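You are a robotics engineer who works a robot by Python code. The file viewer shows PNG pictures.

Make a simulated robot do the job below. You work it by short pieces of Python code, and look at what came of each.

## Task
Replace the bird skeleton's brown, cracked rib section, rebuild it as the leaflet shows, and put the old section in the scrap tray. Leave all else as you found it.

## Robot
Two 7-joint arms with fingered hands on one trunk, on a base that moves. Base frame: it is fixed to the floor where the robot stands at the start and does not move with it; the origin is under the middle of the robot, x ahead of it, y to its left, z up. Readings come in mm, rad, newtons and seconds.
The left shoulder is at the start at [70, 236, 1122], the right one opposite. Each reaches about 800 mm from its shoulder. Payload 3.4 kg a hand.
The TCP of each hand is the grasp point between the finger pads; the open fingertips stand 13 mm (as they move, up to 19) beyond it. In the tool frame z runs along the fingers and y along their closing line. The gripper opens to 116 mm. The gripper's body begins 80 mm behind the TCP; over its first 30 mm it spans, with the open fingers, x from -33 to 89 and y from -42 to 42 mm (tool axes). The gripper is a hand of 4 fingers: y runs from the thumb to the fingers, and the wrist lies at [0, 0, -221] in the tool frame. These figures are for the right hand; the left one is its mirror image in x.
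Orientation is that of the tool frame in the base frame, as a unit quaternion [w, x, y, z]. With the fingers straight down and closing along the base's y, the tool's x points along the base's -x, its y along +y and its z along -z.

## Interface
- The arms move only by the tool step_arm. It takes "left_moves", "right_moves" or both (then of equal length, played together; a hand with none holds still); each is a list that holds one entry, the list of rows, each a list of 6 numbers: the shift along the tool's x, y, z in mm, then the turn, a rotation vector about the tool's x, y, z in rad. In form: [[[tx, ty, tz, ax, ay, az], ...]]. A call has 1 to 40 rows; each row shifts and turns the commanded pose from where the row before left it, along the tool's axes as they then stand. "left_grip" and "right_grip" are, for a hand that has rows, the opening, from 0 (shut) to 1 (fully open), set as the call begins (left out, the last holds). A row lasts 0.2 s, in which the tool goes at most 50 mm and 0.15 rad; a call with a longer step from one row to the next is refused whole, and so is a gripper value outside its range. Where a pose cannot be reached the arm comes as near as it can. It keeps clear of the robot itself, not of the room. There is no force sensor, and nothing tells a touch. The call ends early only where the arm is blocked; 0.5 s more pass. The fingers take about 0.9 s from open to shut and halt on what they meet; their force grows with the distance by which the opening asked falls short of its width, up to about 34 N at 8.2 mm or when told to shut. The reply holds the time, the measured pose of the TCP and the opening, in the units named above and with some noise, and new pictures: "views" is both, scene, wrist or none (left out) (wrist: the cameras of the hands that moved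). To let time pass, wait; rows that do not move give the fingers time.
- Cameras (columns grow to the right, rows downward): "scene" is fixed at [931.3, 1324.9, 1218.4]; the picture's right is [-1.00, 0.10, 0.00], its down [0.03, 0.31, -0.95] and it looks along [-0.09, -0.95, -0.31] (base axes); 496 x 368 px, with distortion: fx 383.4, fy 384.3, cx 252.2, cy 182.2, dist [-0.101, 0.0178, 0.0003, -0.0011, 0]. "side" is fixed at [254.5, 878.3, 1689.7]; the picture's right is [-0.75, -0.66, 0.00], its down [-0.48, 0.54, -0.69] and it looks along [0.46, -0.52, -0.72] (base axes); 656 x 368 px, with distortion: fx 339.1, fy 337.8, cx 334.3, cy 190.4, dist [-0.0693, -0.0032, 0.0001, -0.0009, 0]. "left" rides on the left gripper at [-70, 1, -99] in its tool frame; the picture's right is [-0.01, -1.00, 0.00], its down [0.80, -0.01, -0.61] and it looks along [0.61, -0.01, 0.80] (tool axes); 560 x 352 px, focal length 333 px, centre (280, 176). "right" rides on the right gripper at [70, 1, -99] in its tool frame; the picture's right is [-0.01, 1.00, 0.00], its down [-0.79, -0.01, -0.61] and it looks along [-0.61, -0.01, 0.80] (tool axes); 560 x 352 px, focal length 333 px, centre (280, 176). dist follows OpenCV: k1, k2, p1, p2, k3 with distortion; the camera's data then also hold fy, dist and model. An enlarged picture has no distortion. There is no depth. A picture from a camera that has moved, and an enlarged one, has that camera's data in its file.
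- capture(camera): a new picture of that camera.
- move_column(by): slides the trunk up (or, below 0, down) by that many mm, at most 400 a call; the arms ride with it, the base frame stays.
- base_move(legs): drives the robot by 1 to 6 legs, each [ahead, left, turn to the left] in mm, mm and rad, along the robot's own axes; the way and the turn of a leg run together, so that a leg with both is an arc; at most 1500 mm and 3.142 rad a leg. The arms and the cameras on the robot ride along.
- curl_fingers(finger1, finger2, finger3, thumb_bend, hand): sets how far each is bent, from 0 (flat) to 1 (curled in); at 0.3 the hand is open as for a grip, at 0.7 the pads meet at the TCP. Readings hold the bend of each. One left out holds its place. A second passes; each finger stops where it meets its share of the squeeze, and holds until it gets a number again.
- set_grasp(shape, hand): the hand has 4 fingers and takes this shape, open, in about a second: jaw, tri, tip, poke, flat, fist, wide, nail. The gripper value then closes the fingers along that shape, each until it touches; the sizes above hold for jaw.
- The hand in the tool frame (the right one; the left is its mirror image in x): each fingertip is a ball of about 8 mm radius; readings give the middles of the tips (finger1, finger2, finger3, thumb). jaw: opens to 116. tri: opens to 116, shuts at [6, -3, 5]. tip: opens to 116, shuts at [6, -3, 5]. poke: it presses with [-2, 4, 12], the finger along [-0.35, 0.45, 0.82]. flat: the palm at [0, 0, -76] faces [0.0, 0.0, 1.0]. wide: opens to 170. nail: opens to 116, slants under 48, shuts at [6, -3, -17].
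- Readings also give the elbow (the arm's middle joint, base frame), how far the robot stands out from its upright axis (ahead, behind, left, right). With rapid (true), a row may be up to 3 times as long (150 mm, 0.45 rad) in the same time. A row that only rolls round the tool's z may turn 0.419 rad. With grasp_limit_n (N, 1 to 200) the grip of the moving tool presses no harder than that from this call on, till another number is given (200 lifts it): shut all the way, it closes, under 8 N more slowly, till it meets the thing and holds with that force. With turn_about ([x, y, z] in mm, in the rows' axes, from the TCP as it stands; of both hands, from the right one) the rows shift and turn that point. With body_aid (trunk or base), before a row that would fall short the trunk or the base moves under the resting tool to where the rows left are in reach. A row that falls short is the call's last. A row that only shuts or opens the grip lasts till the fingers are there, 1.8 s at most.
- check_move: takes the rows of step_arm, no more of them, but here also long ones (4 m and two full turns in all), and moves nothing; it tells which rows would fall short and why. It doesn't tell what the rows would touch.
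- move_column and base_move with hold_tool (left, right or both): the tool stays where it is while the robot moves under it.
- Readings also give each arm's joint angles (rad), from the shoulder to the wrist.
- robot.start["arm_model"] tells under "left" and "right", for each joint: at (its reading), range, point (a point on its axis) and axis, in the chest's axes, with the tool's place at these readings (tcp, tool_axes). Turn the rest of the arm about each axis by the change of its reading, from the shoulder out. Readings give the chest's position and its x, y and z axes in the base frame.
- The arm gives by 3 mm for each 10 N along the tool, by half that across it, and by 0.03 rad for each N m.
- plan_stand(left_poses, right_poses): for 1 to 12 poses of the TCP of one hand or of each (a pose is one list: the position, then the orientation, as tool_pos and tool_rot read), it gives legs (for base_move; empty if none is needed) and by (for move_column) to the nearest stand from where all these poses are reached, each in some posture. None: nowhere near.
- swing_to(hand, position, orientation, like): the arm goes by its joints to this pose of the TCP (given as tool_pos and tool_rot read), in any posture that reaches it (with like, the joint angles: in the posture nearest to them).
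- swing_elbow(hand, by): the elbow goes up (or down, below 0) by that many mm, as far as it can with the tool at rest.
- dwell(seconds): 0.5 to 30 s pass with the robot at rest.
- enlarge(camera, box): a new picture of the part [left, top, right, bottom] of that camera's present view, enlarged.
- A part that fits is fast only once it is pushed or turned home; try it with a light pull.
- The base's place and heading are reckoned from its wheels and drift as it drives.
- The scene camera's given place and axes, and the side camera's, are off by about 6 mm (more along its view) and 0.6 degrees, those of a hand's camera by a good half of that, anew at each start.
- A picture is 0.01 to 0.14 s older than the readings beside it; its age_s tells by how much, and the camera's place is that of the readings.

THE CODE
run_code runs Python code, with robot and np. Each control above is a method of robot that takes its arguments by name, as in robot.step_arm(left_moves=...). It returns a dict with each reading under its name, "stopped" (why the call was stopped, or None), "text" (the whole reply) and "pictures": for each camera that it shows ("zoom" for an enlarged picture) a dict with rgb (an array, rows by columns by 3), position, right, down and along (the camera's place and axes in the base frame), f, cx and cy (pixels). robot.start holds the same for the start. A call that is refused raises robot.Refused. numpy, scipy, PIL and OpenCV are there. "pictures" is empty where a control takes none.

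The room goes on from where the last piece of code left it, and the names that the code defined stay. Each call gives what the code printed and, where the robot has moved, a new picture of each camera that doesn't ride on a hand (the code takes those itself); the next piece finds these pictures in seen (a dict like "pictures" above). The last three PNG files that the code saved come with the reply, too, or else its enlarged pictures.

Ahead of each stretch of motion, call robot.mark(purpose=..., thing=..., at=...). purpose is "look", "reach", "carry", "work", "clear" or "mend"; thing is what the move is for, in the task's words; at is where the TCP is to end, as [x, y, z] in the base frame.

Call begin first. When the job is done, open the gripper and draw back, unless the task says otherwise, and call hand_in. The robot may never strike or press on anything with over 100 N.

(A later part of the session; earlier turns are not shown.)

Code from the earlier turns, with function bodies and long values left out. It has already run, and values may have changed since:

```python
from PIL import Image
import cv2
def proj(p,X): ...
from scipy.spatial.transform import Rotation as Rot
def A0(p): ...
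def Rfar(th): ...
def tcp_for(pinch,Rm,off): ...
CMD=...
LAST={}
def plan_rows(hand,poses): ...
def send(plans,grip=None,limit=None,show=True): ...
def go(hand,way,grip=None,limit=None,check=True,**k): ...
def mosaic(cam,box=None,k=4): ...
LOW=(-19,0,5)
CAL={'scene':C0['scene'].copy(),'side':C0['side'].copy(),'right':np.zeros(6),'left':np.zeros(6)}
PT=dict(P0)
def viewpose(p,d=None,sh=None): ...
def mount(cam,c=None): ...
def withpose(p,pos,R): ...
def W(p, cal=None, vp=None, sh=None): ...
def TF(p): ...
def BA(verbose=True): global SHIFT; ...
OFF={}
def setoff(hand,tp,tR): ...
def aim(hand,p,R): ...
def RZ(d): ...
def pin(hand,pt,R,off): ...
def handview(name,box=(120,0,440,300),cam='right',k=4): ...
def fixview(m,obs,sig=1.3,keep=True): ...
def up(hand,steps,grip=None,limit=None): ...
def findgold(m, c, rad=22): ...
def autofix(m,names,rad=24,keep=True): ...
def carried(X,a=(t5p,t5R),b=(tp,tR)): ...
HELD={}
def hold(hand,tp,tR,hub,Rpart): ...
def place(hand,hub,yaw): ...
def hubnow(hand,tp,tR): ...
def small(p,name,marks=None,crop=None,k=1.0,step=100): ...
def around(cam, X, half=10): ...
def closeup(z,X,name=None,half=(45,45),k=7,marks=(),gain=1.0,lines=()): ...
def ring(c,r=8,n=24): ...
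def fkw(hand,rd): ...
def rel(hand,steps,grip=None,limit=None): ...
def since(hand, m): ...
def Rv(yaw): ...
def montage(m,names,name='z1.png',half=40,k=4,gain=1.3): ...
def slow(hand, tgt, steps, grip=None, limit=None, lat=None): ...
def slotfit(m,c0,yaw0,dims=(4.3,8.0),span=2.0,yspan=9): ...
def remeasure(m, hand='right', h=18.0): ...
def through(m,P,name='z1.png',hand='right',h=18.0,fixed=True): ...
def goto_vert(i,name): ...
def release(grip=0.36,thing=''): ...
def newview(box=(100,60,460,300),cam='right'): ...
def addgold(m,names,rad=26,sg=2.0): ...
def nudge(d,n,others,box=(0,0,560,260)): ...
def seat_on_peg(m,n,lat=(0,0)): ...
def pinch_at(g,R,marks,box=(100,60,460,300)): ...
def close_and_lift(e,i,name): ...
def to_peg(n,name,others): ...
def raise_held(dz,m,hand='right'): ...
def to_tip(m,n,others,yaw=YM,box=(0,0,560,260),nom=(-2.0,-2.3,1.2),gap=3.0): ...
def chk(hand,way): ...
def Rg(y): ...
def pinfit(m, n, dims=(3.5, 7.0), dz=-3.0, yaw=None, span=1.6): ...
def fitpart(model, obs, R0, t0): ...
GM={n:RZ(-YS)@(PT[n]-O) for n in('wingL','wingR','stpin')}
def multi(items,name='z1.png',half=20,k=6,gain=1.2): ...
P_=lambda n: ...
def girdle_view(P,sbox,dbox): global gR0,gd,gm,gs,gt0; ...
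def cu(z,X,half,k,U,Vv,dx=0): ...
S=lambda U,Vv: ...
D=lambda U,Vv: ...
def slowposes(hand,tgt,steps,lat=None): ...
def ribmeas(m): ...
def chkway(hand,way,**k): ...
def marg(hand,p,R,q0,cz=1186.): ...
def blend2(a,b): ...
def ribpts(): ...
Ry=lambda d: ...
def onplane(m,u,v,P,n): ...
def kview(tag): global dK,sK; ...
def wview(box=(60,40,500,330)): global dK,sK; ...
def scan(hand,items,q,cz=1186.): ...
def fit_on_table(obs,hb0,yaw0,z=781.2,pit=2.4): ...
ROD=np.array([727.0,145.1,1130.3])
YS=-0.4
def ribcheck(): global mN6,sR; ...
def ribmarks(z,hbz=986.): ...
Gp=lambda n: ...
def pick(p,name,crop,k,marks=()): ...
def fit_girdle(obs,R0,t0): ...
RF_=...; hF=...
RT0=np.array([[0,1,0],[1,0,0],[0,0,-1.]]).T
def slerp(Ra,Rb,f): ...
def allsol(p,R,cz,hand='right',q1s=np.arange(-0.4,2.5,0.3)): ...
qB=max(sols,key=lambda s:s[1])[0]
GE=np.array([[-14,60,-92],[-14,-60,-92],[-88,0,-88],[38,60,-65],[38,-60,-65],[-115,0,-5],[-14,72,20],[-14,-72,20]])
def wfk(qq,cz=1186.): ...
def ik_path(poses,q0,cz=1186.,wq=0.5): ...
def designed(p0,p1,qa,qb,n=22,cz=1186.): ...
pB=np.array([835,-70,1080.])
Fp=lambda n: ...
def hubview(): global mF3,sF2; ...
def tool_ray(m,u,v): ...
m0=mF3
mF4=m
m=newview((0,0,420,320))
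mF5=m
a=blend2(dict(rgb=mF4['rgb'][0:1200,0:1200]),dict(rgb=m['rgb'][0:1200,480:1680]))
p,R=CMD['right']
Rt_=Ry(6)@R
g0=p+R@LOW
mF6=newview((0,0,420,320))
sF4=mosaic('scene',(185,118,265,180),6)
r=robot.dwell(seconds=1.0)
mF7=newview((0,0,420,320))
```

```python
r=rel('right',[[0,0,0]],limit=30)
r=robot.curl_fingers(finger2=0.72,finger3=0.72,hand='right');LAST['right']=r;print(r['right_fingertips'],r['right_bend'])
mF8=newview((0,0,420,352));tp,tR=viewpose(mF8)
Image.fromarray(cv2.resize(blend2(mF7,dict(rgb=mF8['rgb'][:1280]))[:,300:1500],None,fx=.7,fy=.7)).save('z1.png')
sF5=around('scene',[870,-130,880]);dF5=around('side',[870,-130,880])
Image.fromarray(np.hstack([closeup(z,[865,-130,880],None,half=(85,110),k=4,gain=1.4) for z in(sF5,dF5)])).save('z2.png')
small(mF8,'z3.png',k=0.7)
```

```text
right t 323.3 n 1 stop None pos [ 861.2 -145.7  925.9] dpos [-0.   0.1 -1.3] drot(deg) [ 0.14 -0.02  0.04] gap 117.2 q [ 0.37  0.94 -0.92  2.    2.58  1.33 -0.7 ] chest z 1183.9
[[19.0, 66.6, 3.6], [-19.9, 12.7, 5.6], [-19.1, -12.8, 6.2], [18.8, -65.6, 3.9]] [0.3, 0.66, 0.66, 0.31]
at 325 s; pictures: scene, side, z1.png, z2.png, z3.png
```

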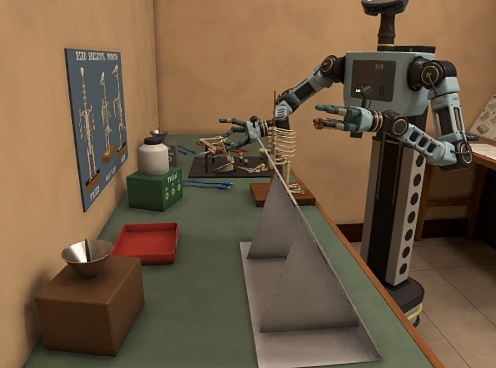

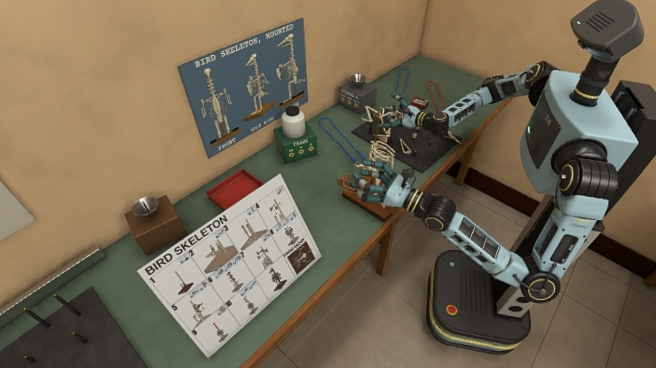

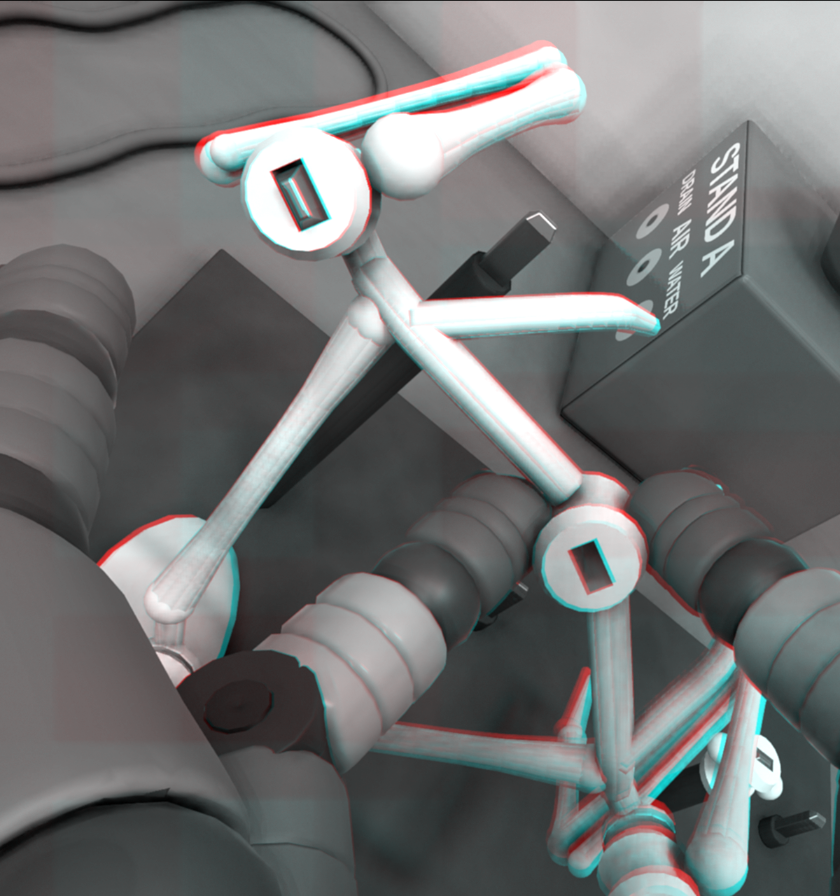

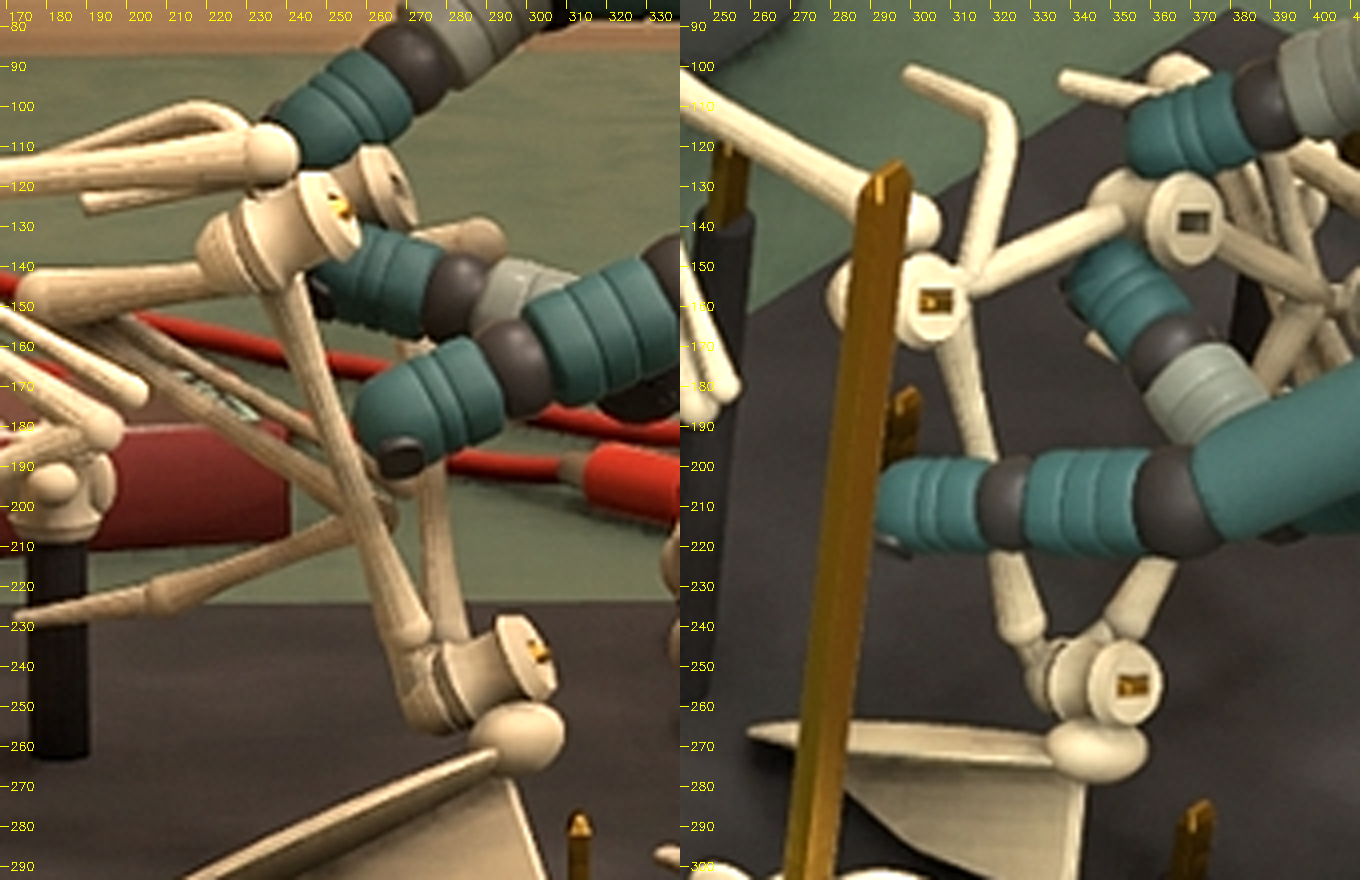

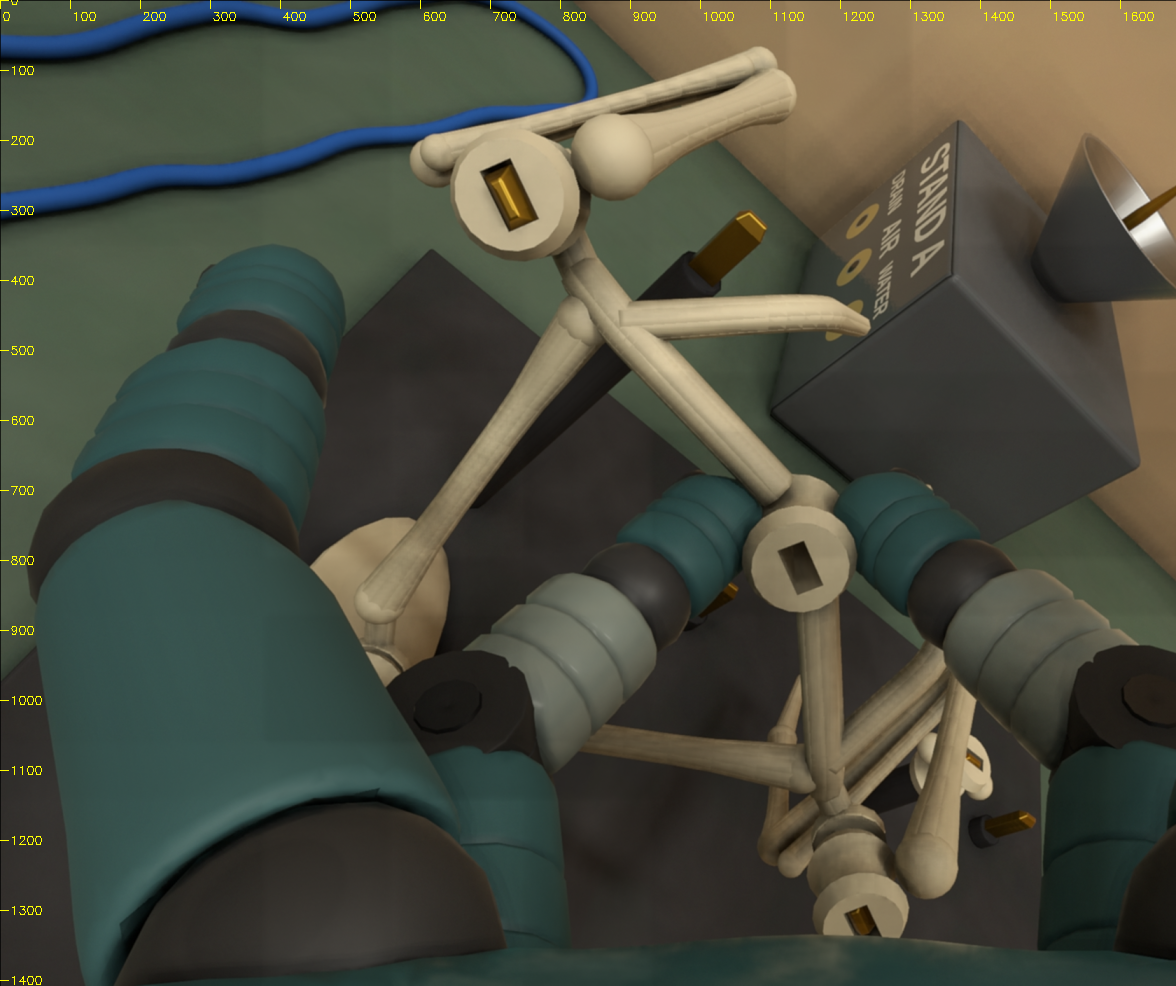

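```python
Rf,hf=fitpart(GM,[('top',mF8,1143,811),('wingL',mF8,733,281),('wingR',mF8,1231,1315),('top',sF5,267.5,119.3),('wingL',sF5,254.5,125),('stpin',sF5,303.5,235.7),('top',dF5,370.7,138.5),('wingL',dF5,306.5,158.3),('stpin',dF5,355.5,254.7)],RF_@RZ(25),hF+[-8,0,48])
hold('right',tp,tR,hf,Rf);o,Rr=HELD['right'];print('waist in tool',o+Rr@[0,0,9],'\n',Rr,'rot from ideal (frame axes)',np.degrees(Rot.from_matrix(RT0@Rr).as_rotvec()))
print('top dir',Rf[:,2],'front',-Rf[:,0]);print('far points',(hf+GE@Rf.T).round())
```

```text
res [ 5.1 -2.  -0.2 -0.8 -1.4  0.3  1.7  2.3  0.5  2.   0.6  3.8  0.9  1.1  1.   1.6  0.6  2.5] t [ 870.05 -161.89  907.42] rot [  5.92 -64.64 -28.48]
waist in tool [-19.65   0.54   3.02] 
 [[ 0.33  0.89  0.31]
 [ 0.93 -0.36  0.05]
 [ 0.16  0.28 -0.95]] rot from ideal (frame axes) [-17.59   6.35  20.59]
top dir [-0.88  0.17  0.44] front [-0.33  0.43 -0.84]
far points [[ 966. -118.  875.]
 [ 927. -224.  836.]
 [ 919. -139.  795.]
 [ 960. -136.  930.]
 [ 920. -242.  891.]
 [ 836. -113.  809.]
 [ 871.  -89.  928.]
 [ 824. -216.  881.]]
at 325 s; pictures: none, as the robot has not moved
```

```python
p,R=CMD['right']
r=go('right',[(p+[-14,2,112],R)],vmax=13);print(r['right_fingertips'])
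mF9=newview((0,0,420,352))
Image.fromarray(cv2.resize(blend2(mF8,mF9)[:,300:1500],None,fx=.62,fy=.62)).save('z1.png')
qa=np.array(r['right_joint angles']);Rup=RZ(YS)@HELD['right'][1].T;pA=CMD['right'][0].copy();pB=np.array([835,-60,1090.])
qb=ik_path([(pB,slerp(RZ(90)@Rfar(0),Rup,f)) for f in (0,.3,.6,1,1)],qB)[-1];print(qb);qb=qb[0]
QS=designed(pA,pB,qa,qb,n=30);path=[wfk(x) for x in QS];o,Rr=HELD['right']
for x,(pp,RR_) in list(zip(QS,path))[2::3]:
    X=pp+RR_@o+GE@(RR_@Rr).T;print(x.round(2),pp.round(),'top',(RR_@Rr)[:,2].round(2),'zmin',X[:,2].min().round(),'ymax',X[:,1].max().round())
```

```text
right t 327.3 n 11 stop None pos [ 846.3 -144.3 1038.9] dpos [-0.9 -0.5 -0.3] drot(deg) [ 0.06 -0.06 -0.02] gap 117.2 q [ 0.5   1.03 -0.79  2.27  2.84  1.5  -0.93] chest z 1184.1
[[19.0, 66.6, 3.6], [-19.9, 12.7, 5.6], [-19.1, -12.8, 6.2], [18.8, -65.6, 3.9]]
(array([ 2.09,  0.85, -1.94,  1.52,  1.88, -1.3 ,  1.47]), np.float64(3.5077805774020416e-07))
[ 0.66  1.27 -1.07  2.29  2.74  1.22 -0.69] [ 846. -135. 1044.] top [-0.94 -0.04  0.33] zmin 921.0 ymax -77.0
[ 0.81  1.42 -1.25  2.28  2.65  0.94 -0.45] [ 845. -127. 1049.] top [-0.91 -0.25  0.32] zmin 929.0 ymax -54.0
[ 0.97  1.51 -1.39  2.24  2.55  0.66 -0.21] [ 844. -119. 1054.] top [-0.83 -0.44  0.34] zmin 935.0 ymax -28.0
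[ 1.13  1.55 -1.49  2.18  2.46  0.38  0.03] [ 842. -110. 1060.] top [-0.71 -0.58  0.4 ] zmin 941.0 ymax -8.0
[ 1.29  1.56 -1.57  2.1   2.36  0.1   0.27] [ 841. -102. 1065.] top [-0.56 -0.68  0.47] zmin 946.0 ymax 7.0
[ 1.45  1.53 -1.63  2.01  2.26 -0.18  0.51] [ 840.  -94. 1070.] top [-0.4  -0.72  0.57] zmin 947.0 ymax 17.0
[ 1.61  1.45 -1.67  1.91  2.17 -0.46  0.75] [ 839.  -85. 1075.] top [-0.24 -0.69  0.68] zmin 943.0 ymax 22.0
[ 1.77  1.33 -1.73  1.79  2.07 -0.74  0.99] [ 837.  -77. 1080.] top [-0.1  -0.58  0.81] zmin 944.0 ymax 20.0
[ 1.93  1.14 -1.8   1.67  1.98 -1.02  1.23] [ 836.  -68. 1085.] top [-0.01 -0.36  0.93] zmin 954.0 ymax 10.0
[ 2.09  0.85 -1.94  1.52  1.88 -1.3   1.47] [ 835.  -60. 1090.] top [-0.  0.  1.] zmin 980.0 ymax -5.0
at 327 s; pictures: scene, side, z1.png
```

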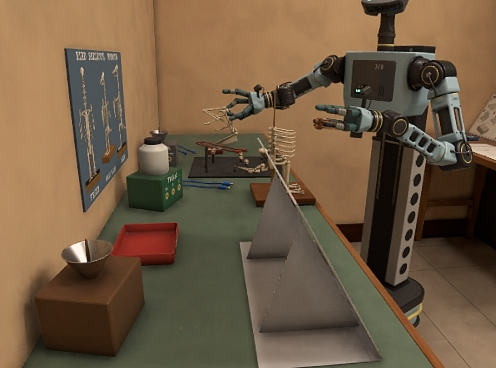

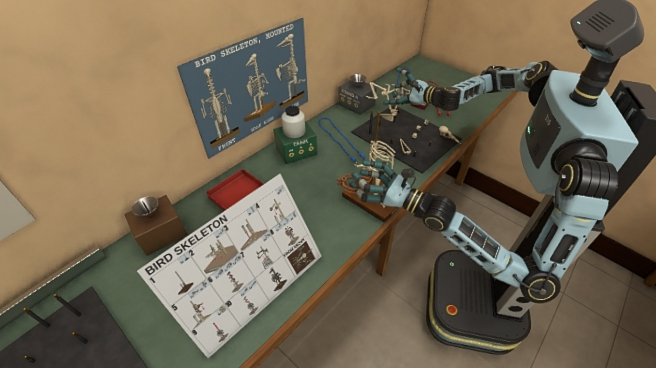

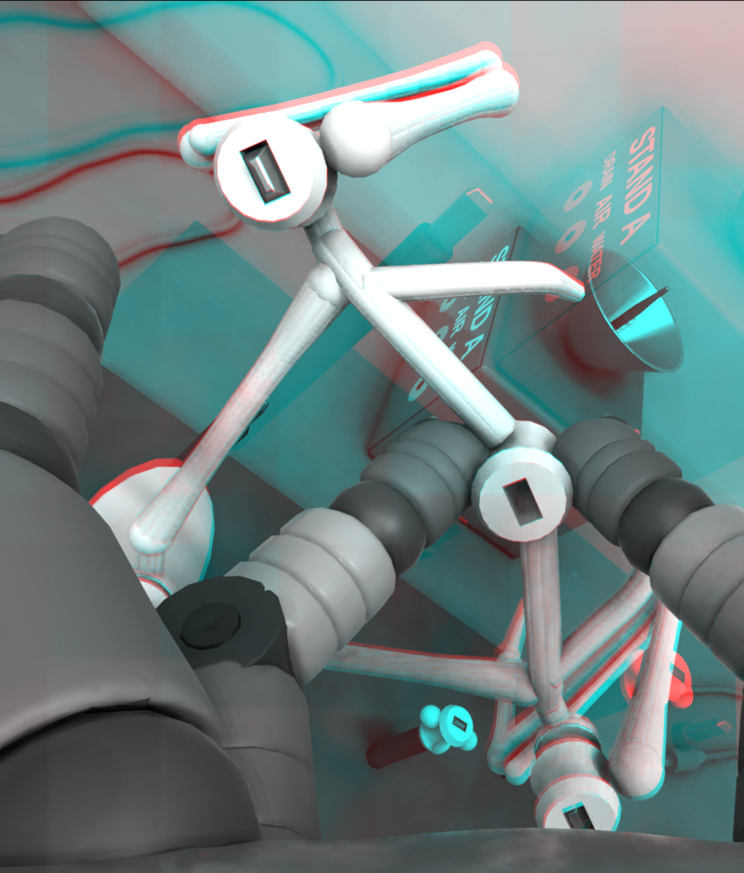

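```python
p,R=CMD['right'];pf,Rf0=wfk(qa);dp=p-pf;dR=Rot.from_matrix(R@Rf0.T).as_rotvec()
wgt=np.ones(32);wgt[:3]=[.3,.6,.85];wgt[-3:]=[.85,.6,.3];fs=np.cumsum(wgt)/wgt.sum()
QA=np.vstack([qa,QS]);poses=[]
for f in fs:
    x=np.array([np.interp(f,np.linspace(0,1,len(QA)),QA[:,j]) for j in range(7)]);pp,RR_=wfk(x);poses.append((pp+dp*(1-f),Rot.from_rotvec(dR*(1-f)).as_matrix()@RR_))
rows=np.array(plan_rows('right',poses));print(np.linalg.norm(rows[:,3:],axis=1).max())
c=robot.check_move(right_moves=[rows.tolist()]);print(c['text'].split('\n')[0])
if 'every row' in c['text']:
    r=send({'right':poses});print(r['right_fingertips'],r['text'].split('\n')[0:2])
    mF10=newview((0,0,420,352))
    Image.fromarray(cv2.resize(blend2(mF9,mF10)[:,300:1500],None,fx=.62,fy=.62)).save('z1.png')
```

```text
0.11616399517673485
every row is in reach
right t 334.5 n 32 stop None pos [ 835.3  -62.3 1090.1] dpos [ 0.3 -2.3  0.1] drot(deg) [ 0.04 -0.97 -0.61] gap 117.2 q [ 1.7   0.9  -1.4   1.56  1.59 -1.52  1.53] chest z 1185.9
[[19.0, 66.6, 3.6], [-19.9, 12.7, 5.6], [-19.1, -12.8, 6.2], [18.8, -65.6, 3.9]] ['t: 334.5', 'left_tool_pos: [632.8, 349.6, 1076.8]']
at 335 s; pictures: scene, side, z1.png
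```

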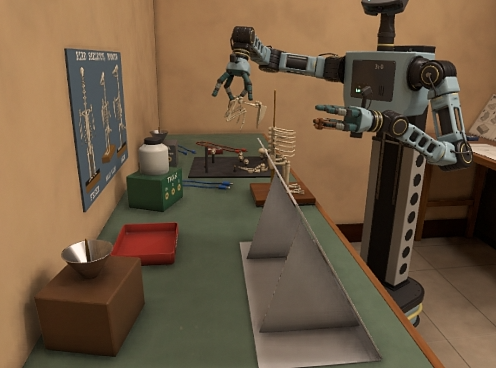

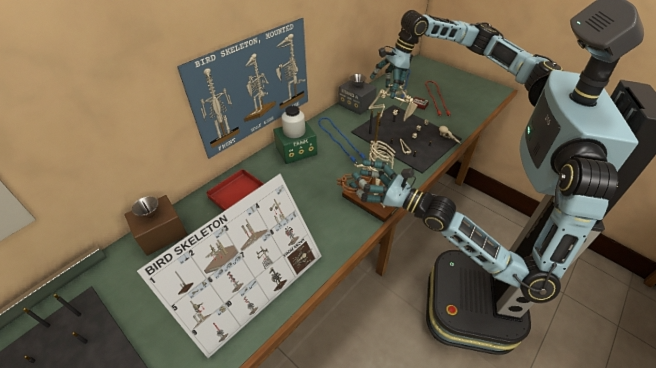

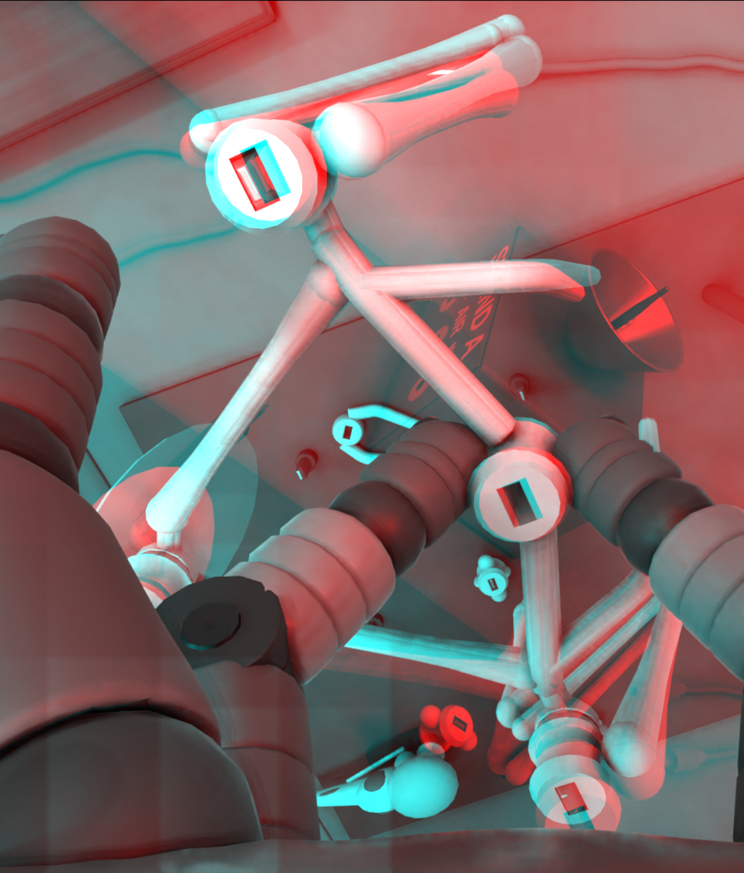

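```python
def gview():
    global gm,gs,gd,gt0,gR0
    gm=newview((0,0,420,352));tp,tR=viewpose(gm);o,Rr=HELD['right'];gt0=tp+tR@o;gR0=tR@Rr;P_=lambda n:gt0+gR0@GM[n]
    c=gt0+gR0@np.array([-35,0,0]);gs=around('scene',c);gd=around('side',c)
    Image.fromarray(np.hstack([closeup(z,c,None,half=(115,100),k=3,gain=1.3,marks=[P_(n) for n in GM]) for z in(gs,gd)])).save('z2.png')
    small(gm,'z3.png',marks=[proj(W(gm),P_(n)) for n in GM],k=0.6)
    multi([(gm,P_('wingL')),(gm,P_('top')),(gm,P_('wingR')),(gs,P_('wingL')),(gs,P_('wingR')),(gs,P_('stpin')),(gs,P_('top')),(gd,P_('wingL')),(gd,P_('wingR')),(gd,P_('stpin'))],half=24,k=5.5)
gview()
```

```text
right [732.7 279.8]; right [1150.6  808. ]; right [1229.  1315.4]; scene [221.2 160.6]; scene [206.1 143.4]; scene [321.8 171. ]; scene [189.2 155.9]; side [242.7 186.6]; side [357.5 112.3]; side [390.6 203.3];
at 335 s; pictures: z2.png, z3.png, z1.png
```

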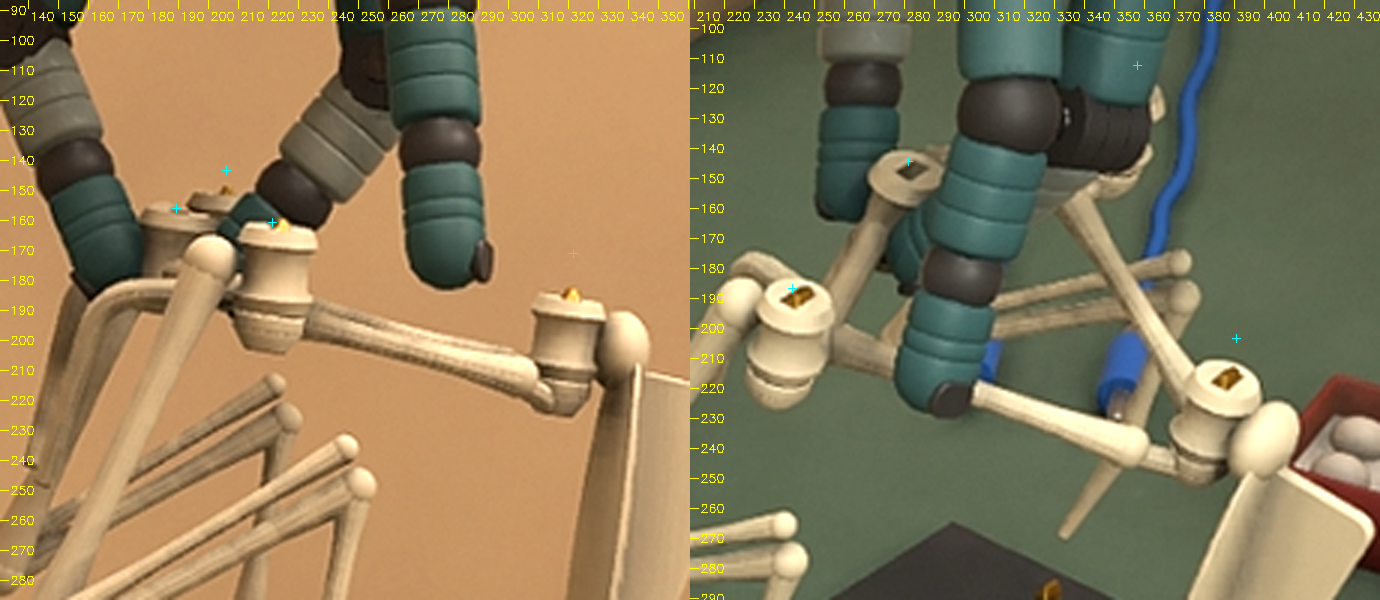

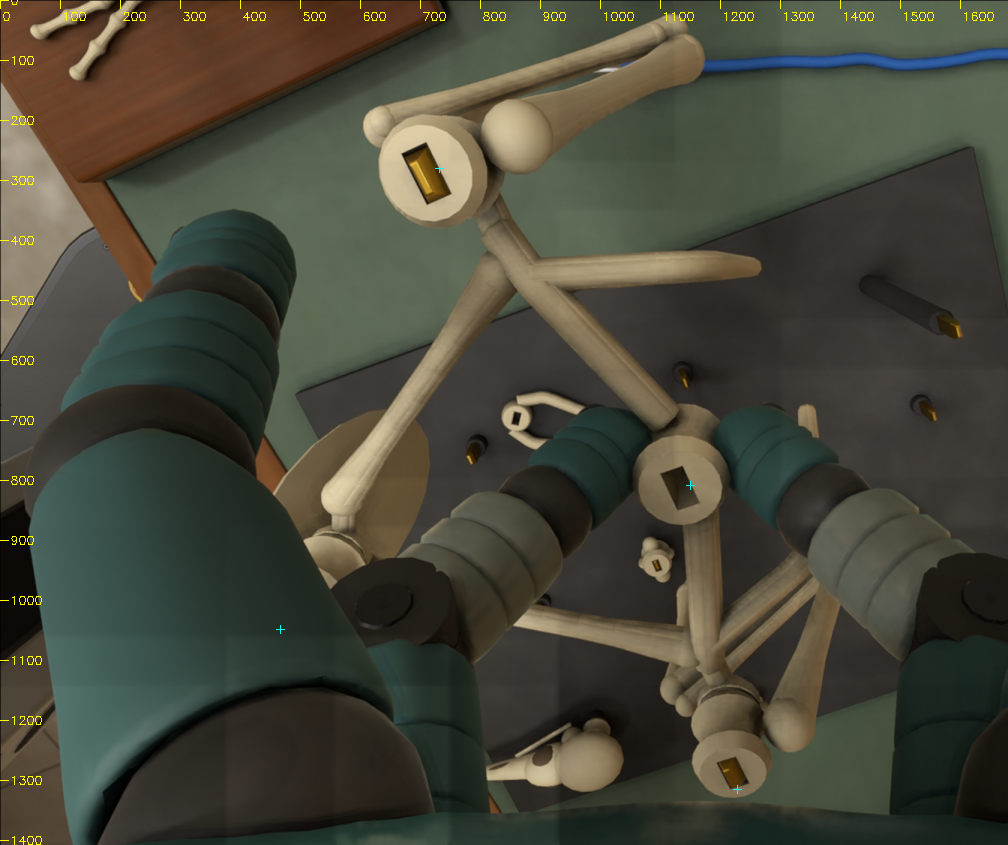

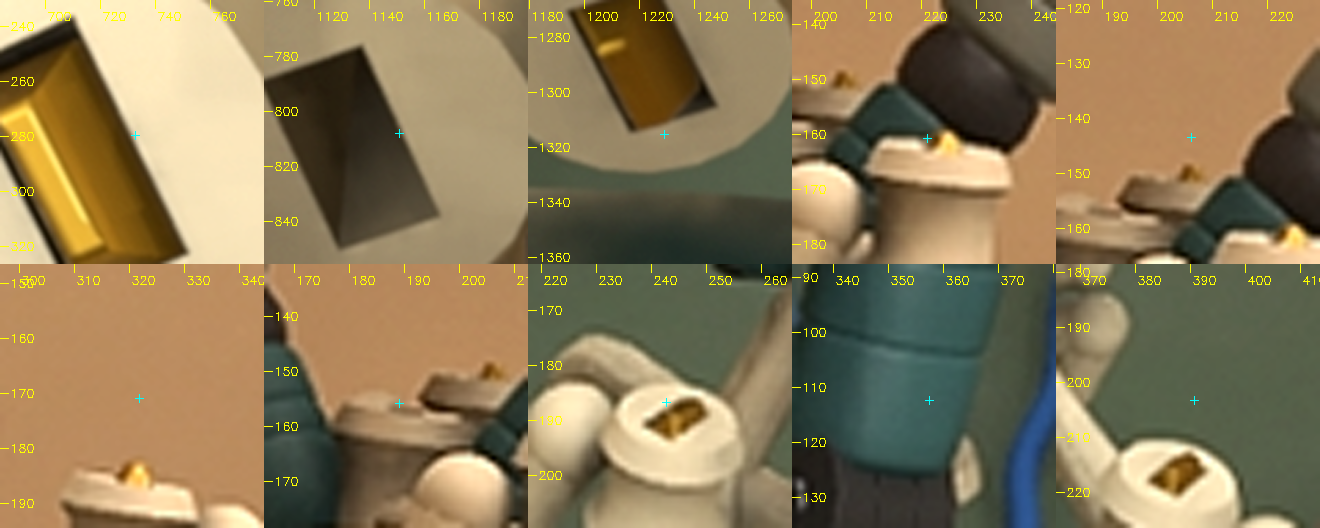

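```python
tp,tR=viewpose(gm)
Rf,hf=fitpart(GM,[('top',gm,1133,813),('wingL',gm,703,295),('top',gs,189.5,156.5),('wingL',gs,224.3,159.7),('wingR',gs,206,148.7),('stpin',gs,321.3,182.7),('top',gd,282.5,147.3),('wingL',gd,244.7,189),('stpin',gd,387.7,215.7)],gR0,gt0)
hold('right',tp,tR,hf,Rf);print(HELD['right']);setoff('right',tp,tR);print(OFF['right'][0])
OFF['right']=(np.array([-0.5,-1.5,0.]),Rot.from_rotvec(0.5*Rot.from_matrix(OFF['right'][1]).as_rotvec()).as_matrix())
robot.mark(purpose='carry',thing='shoulder frame',at=place('right',ROD-[0,0,80],YS)[0].round().tolist())
way=[place('right',ROD+[105,-150,8],YS),place('right',ROD+[105,-98,26],YS),place('right',ROD+[0,0,24],YS)]
chk('right',way+[place('right',ROD+[0,0,-30],YS),place('right',ROD+[0,0,-88],YS)])
r=go('right',way,vmax=20,wmax=0.05,blend=10);print(r['right_fingertips'])
gview()
```

```text
res [ 1.9 -1.6  0.9 -1.2  3.1 -0.2  2.1  1.   1.6  0.5  0.9  2.   0.6 -2.3  2.6 -1.6  2.5 -1.2] t [ 830.7   -78.03 1071.11] rot [ 1.76 -6.36 -0.14]
(array([-21.77,  -0.03,  11.95]), array([[ 0.37,  0.89,  0.25],
       [ 0.93, -0.38, -0.02],
       [ 0.07,  0.24, -0.97]]))
[ 0.94 -2.06 -0.61]
every row is in reach
right t 339.4 n 17 stop None pos [ 736.6  163.5 1171.1] dpos [ 1.8  0.4 -0.3] drot(deg) [ 0.17 -0.9  -0.5 ] gap 117.2 q [ 1.88  0.04 -1.37  0.81  1.65 -1.67  1.69] chest z 1184.3
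[[19.0, 66.6, 3.6], [-19.9, 12.7, 5.6], [-19.1, -12.8, 6.2], [18.8, -65.6, 3.9]]
right [704.3 293.2]; right [1135.9  810.6]; right [1219.7 1295.1]; scene [230.3 145.5]; scene [186.7 138.1]; scene [334.2 164.5]; scene [179.  146.8]; side [221.  188.2]; side [367.1  89.4]; side [407.3 206.7];
at 339 s; pictures: scene, side, z2.png, z3.png, z1.png
```

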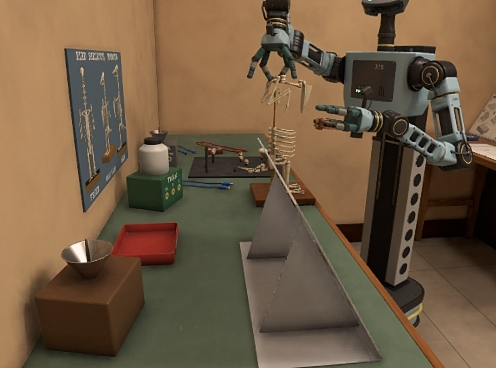

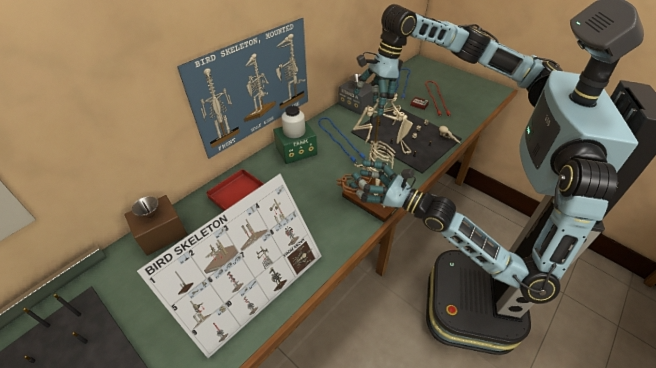

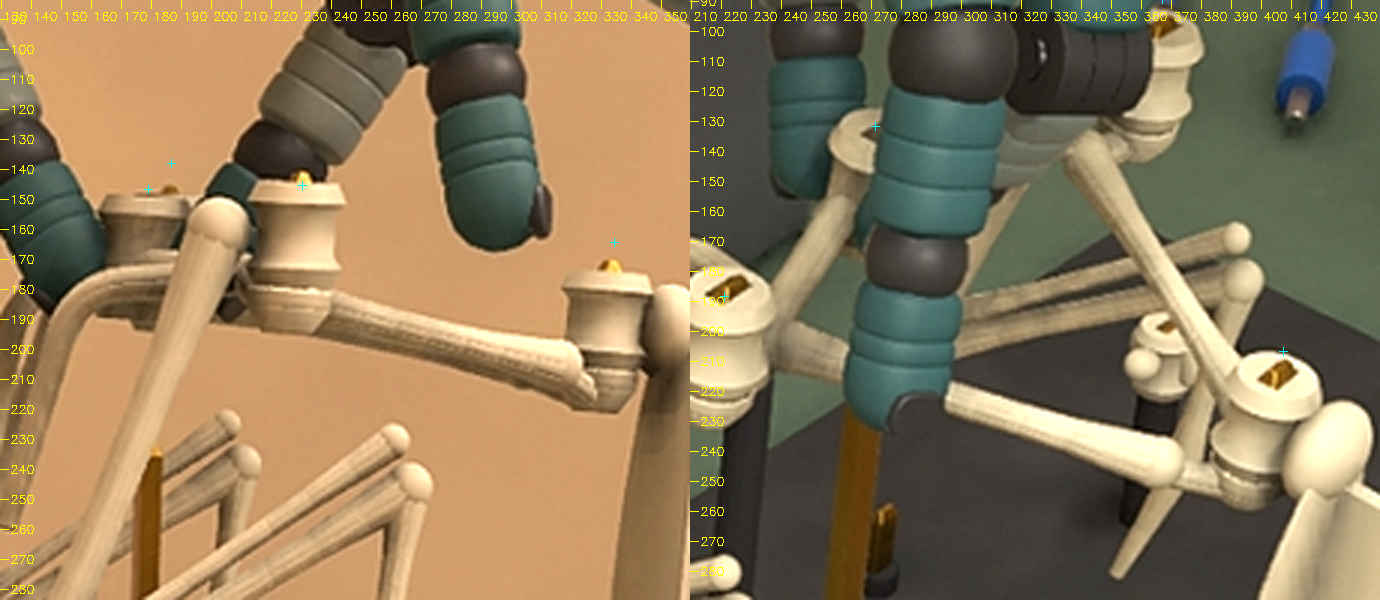

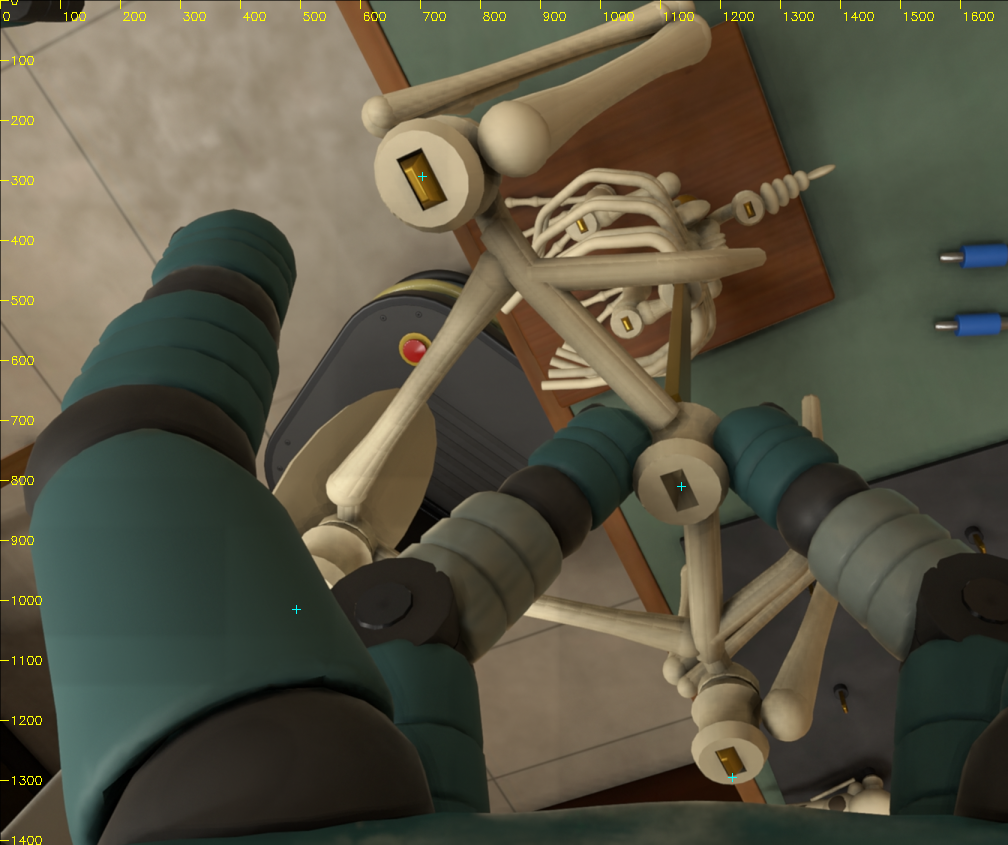

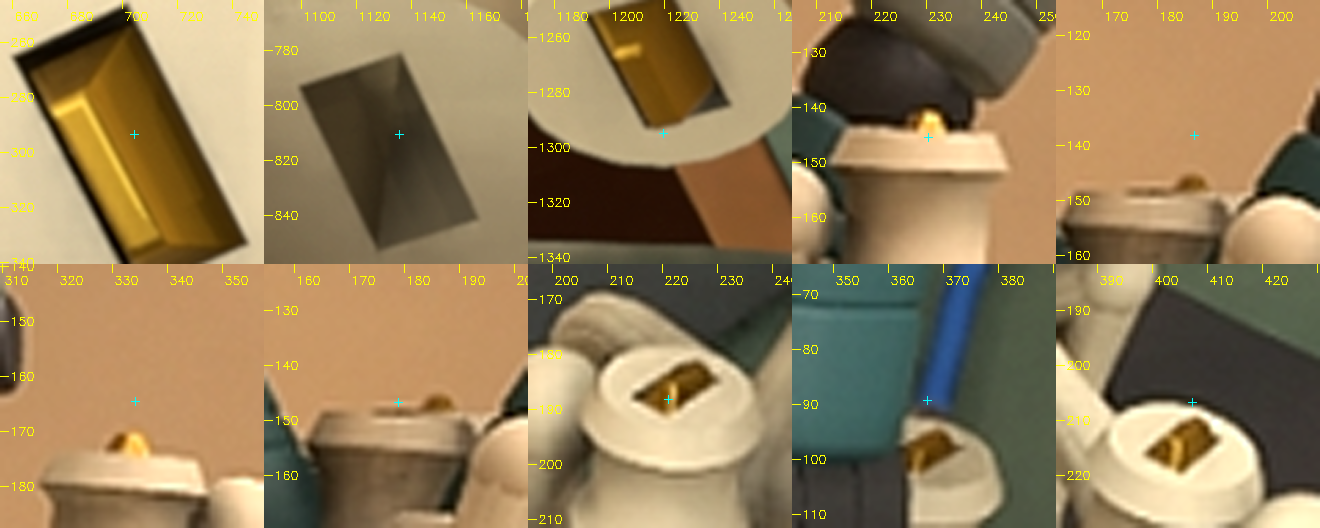

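```python
import inspect
obs=[('top',gm,1131.5,816),('wingL',gm,694,307),('top',gs,177.5,148.7),('wingL',gs,230.5,141),('wingR',gs,186.3,145.5),('stpin',gs,333.7,170.3),('wingL',gd,222,185.5),('wingR',gd,366.5,98.5),('stpin',gd,405,214)]
Rg_,tg_=fitpart(GM,obs,gR0,gt0)
tp,tR=viewpose(gm)
print('tool',tp,np.degrees(Rot.from_matrix(tR@CMD['right'][1].T).as_rotvec()), 'true-cmd',tp-CMD['right'][0])
print('rod in gs',proj(W(gs),ROD),'gd',proj(W(gd),ROD),'gm',proj(W(gm),ROD))
P_=lambda n:tg_+Rg_@GM[n]
c=tg_+Rg_@np.array([-35,0,0])
Image.fromarray(np.hstack([closeup(z,c,None,half=(135,120),k=3,gain=1.3,marks=[P_(n) for n in GM]+[ROD,tg_]) for z in(gs,gd)])).save('z2.png')
small(gm,'z3.png',marks=[proj(W(gm),P_(n)) for n in GM]+[proj(W(gm),ROD)],k=0.7)
print({k:PT[k] for k in ['wingL','wingR','stpin','beak','jawtip','tailpin']})
sc=mosaic('scene',[200,40,440,260],k=4);small(sc,'z1.png',k=1.0)
```

```text
res [ 1.5 -2.   0.7 -0.8  3.  -1.1  1.2  0.   1.2  1.4  0.4  1.9  1.5 -1.7  1.1 -2.1  1.7 -1.2] t [ 729.29  148.12 1153.05] rot [ 3.18 -2.51 -0.65]
tool [ 736.26  164.03 1170.78] [ 0.22 -0.88 -0.51] true-cmd [ 1.48  0.95 -0.6 ]
rod in gs [179.23 230.63] gd [269.31 203.48] gm [1132.52  686.8 ]
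{'wingL': array([ 713.12,  205.34, 1036.59]), 'wingR': array([ 711.98,   84.7 , 1036.23]), 'stpin': array([ 646.66,  145.62, 1026.34]), 'beak': array([ 628.66,  145.96, 1125.5 ]), 'jawtip': array([ 632.34,  145.65, 1111.85]), 'tailpin': array([759.99, 144.37, 896.28])}
at 339 s; pictures: z2.png, z3.png, z1.png
```

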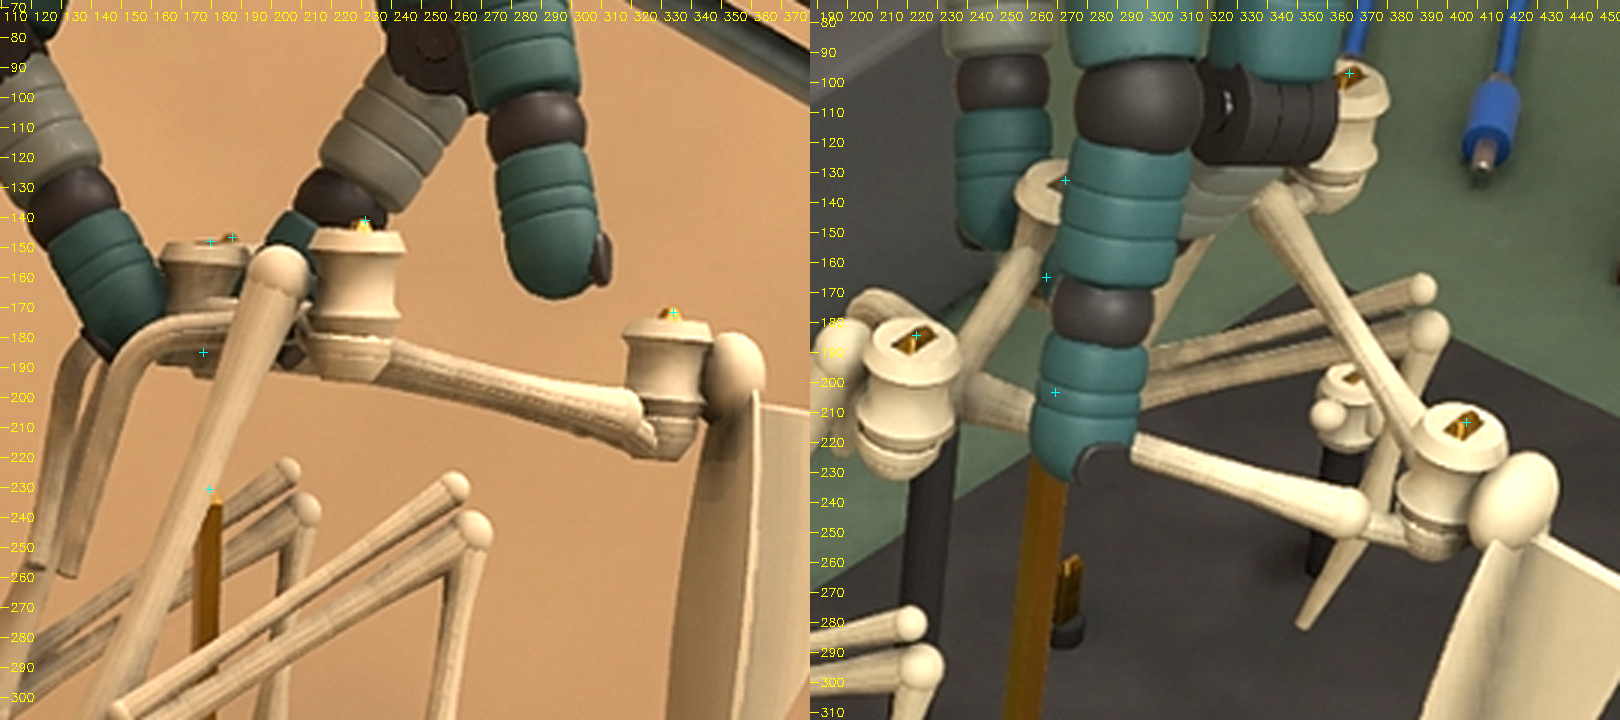

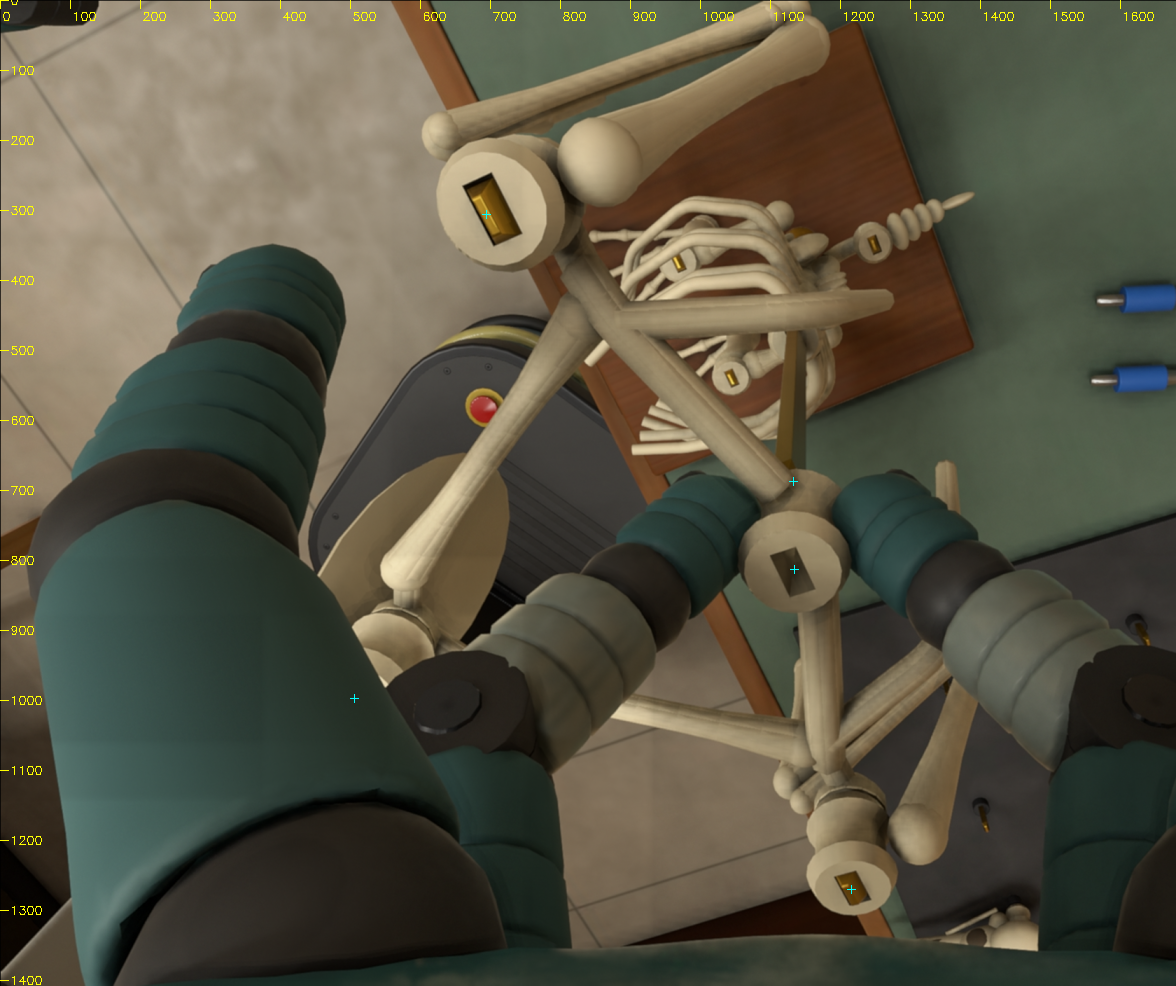

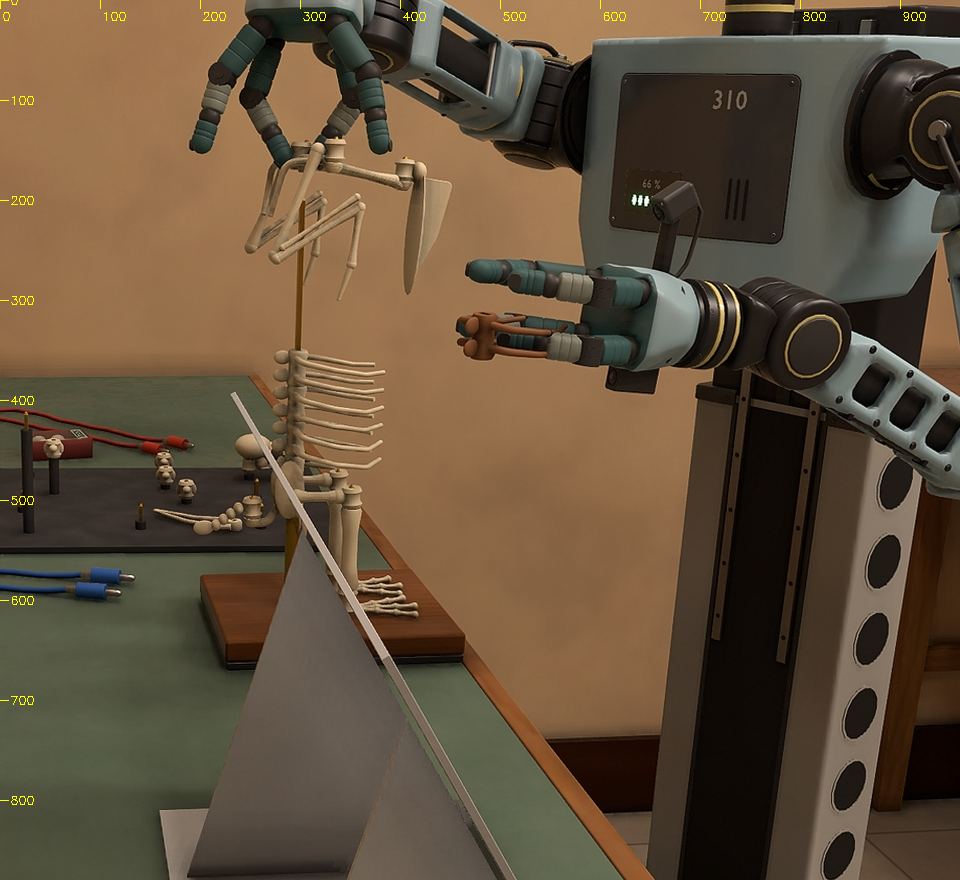

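```python
print([ (n,proj(W(gm),PT[n]).round(1)) for n in ['hipL','hipR','tailpin']])
tp,tR=autofix(gm,['hipL','hipR','tailpin'],rad=18,keep=False)
ax=np.array([0,0,1.])
ims=[closeup(gm,ROD-[0,0,25],None,half=(110,110),k=3,gain=1.4,marks=[ROD-[0,0,z] for z in (0,10,20,40,60,80)]),
     closeup(gs,ROD,None,half=(55,55),k=6,gain=1.3,marks=[ROD-[0,0,z] for z in (0,10,20)]),
     closeup(gd,ROD-[0,0,30],None,half=(55,55),k=6,gain=1.4,marks=[ROD-[0,0,z] for z in (0,10,20,30,40,50)])]
Image.fromarray(np.hstack(ims)).save('z1.png')
Rg_,tg_=fitpart(GM,obs,gR0,gt0)
print(CAL)
```

```text
[('hipL', array([968. , 372.5])), ('hipR', array([1044. ,  539.2])), ('tailpin', array([1247.8,  348.9]))]
[('hipL', 967.0, 374.9), ('hipR', 1043.3, 540.0), ('tailpin', 1247.0, 347.8)]
view v123 dev [ 0.2   0.06 -0.08] [-0.   -0.02 -0.03] res px [ 0.1 -1.7  0.1 -0.1 -0.1  1.6] 
   true-cmd [ 1.68  1.   -0.69] [ 0.22 -0.9  -0.54]
res [ 1.1 -1.7  0.5 -0.5  2.7 -0.8  0.7  0.3  1.1  1.5  0.2  1.7  1.  -1.6  0.9 -2.   1.3 -1.3] t [ 729.38  148.15 1152.97] rot [ 3.15 -2.43 -0.71]
{'scene': array([-14.77,   4.82,   2.68,   0.01,   0.03,  -0.01]), 'side': array([-9.63, -4.42,  4.37, -0.  ,  0.01,  0.  ]), 'right': array([-2.22,  1.9 , -5.54, -0.  ,  0.  ,  0.  ]), 'left': array([ 1.57,  0.8 ,  4.14,  0.  , -0.  , -0.  ])}
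at 339 s; pictures: z1.png
```

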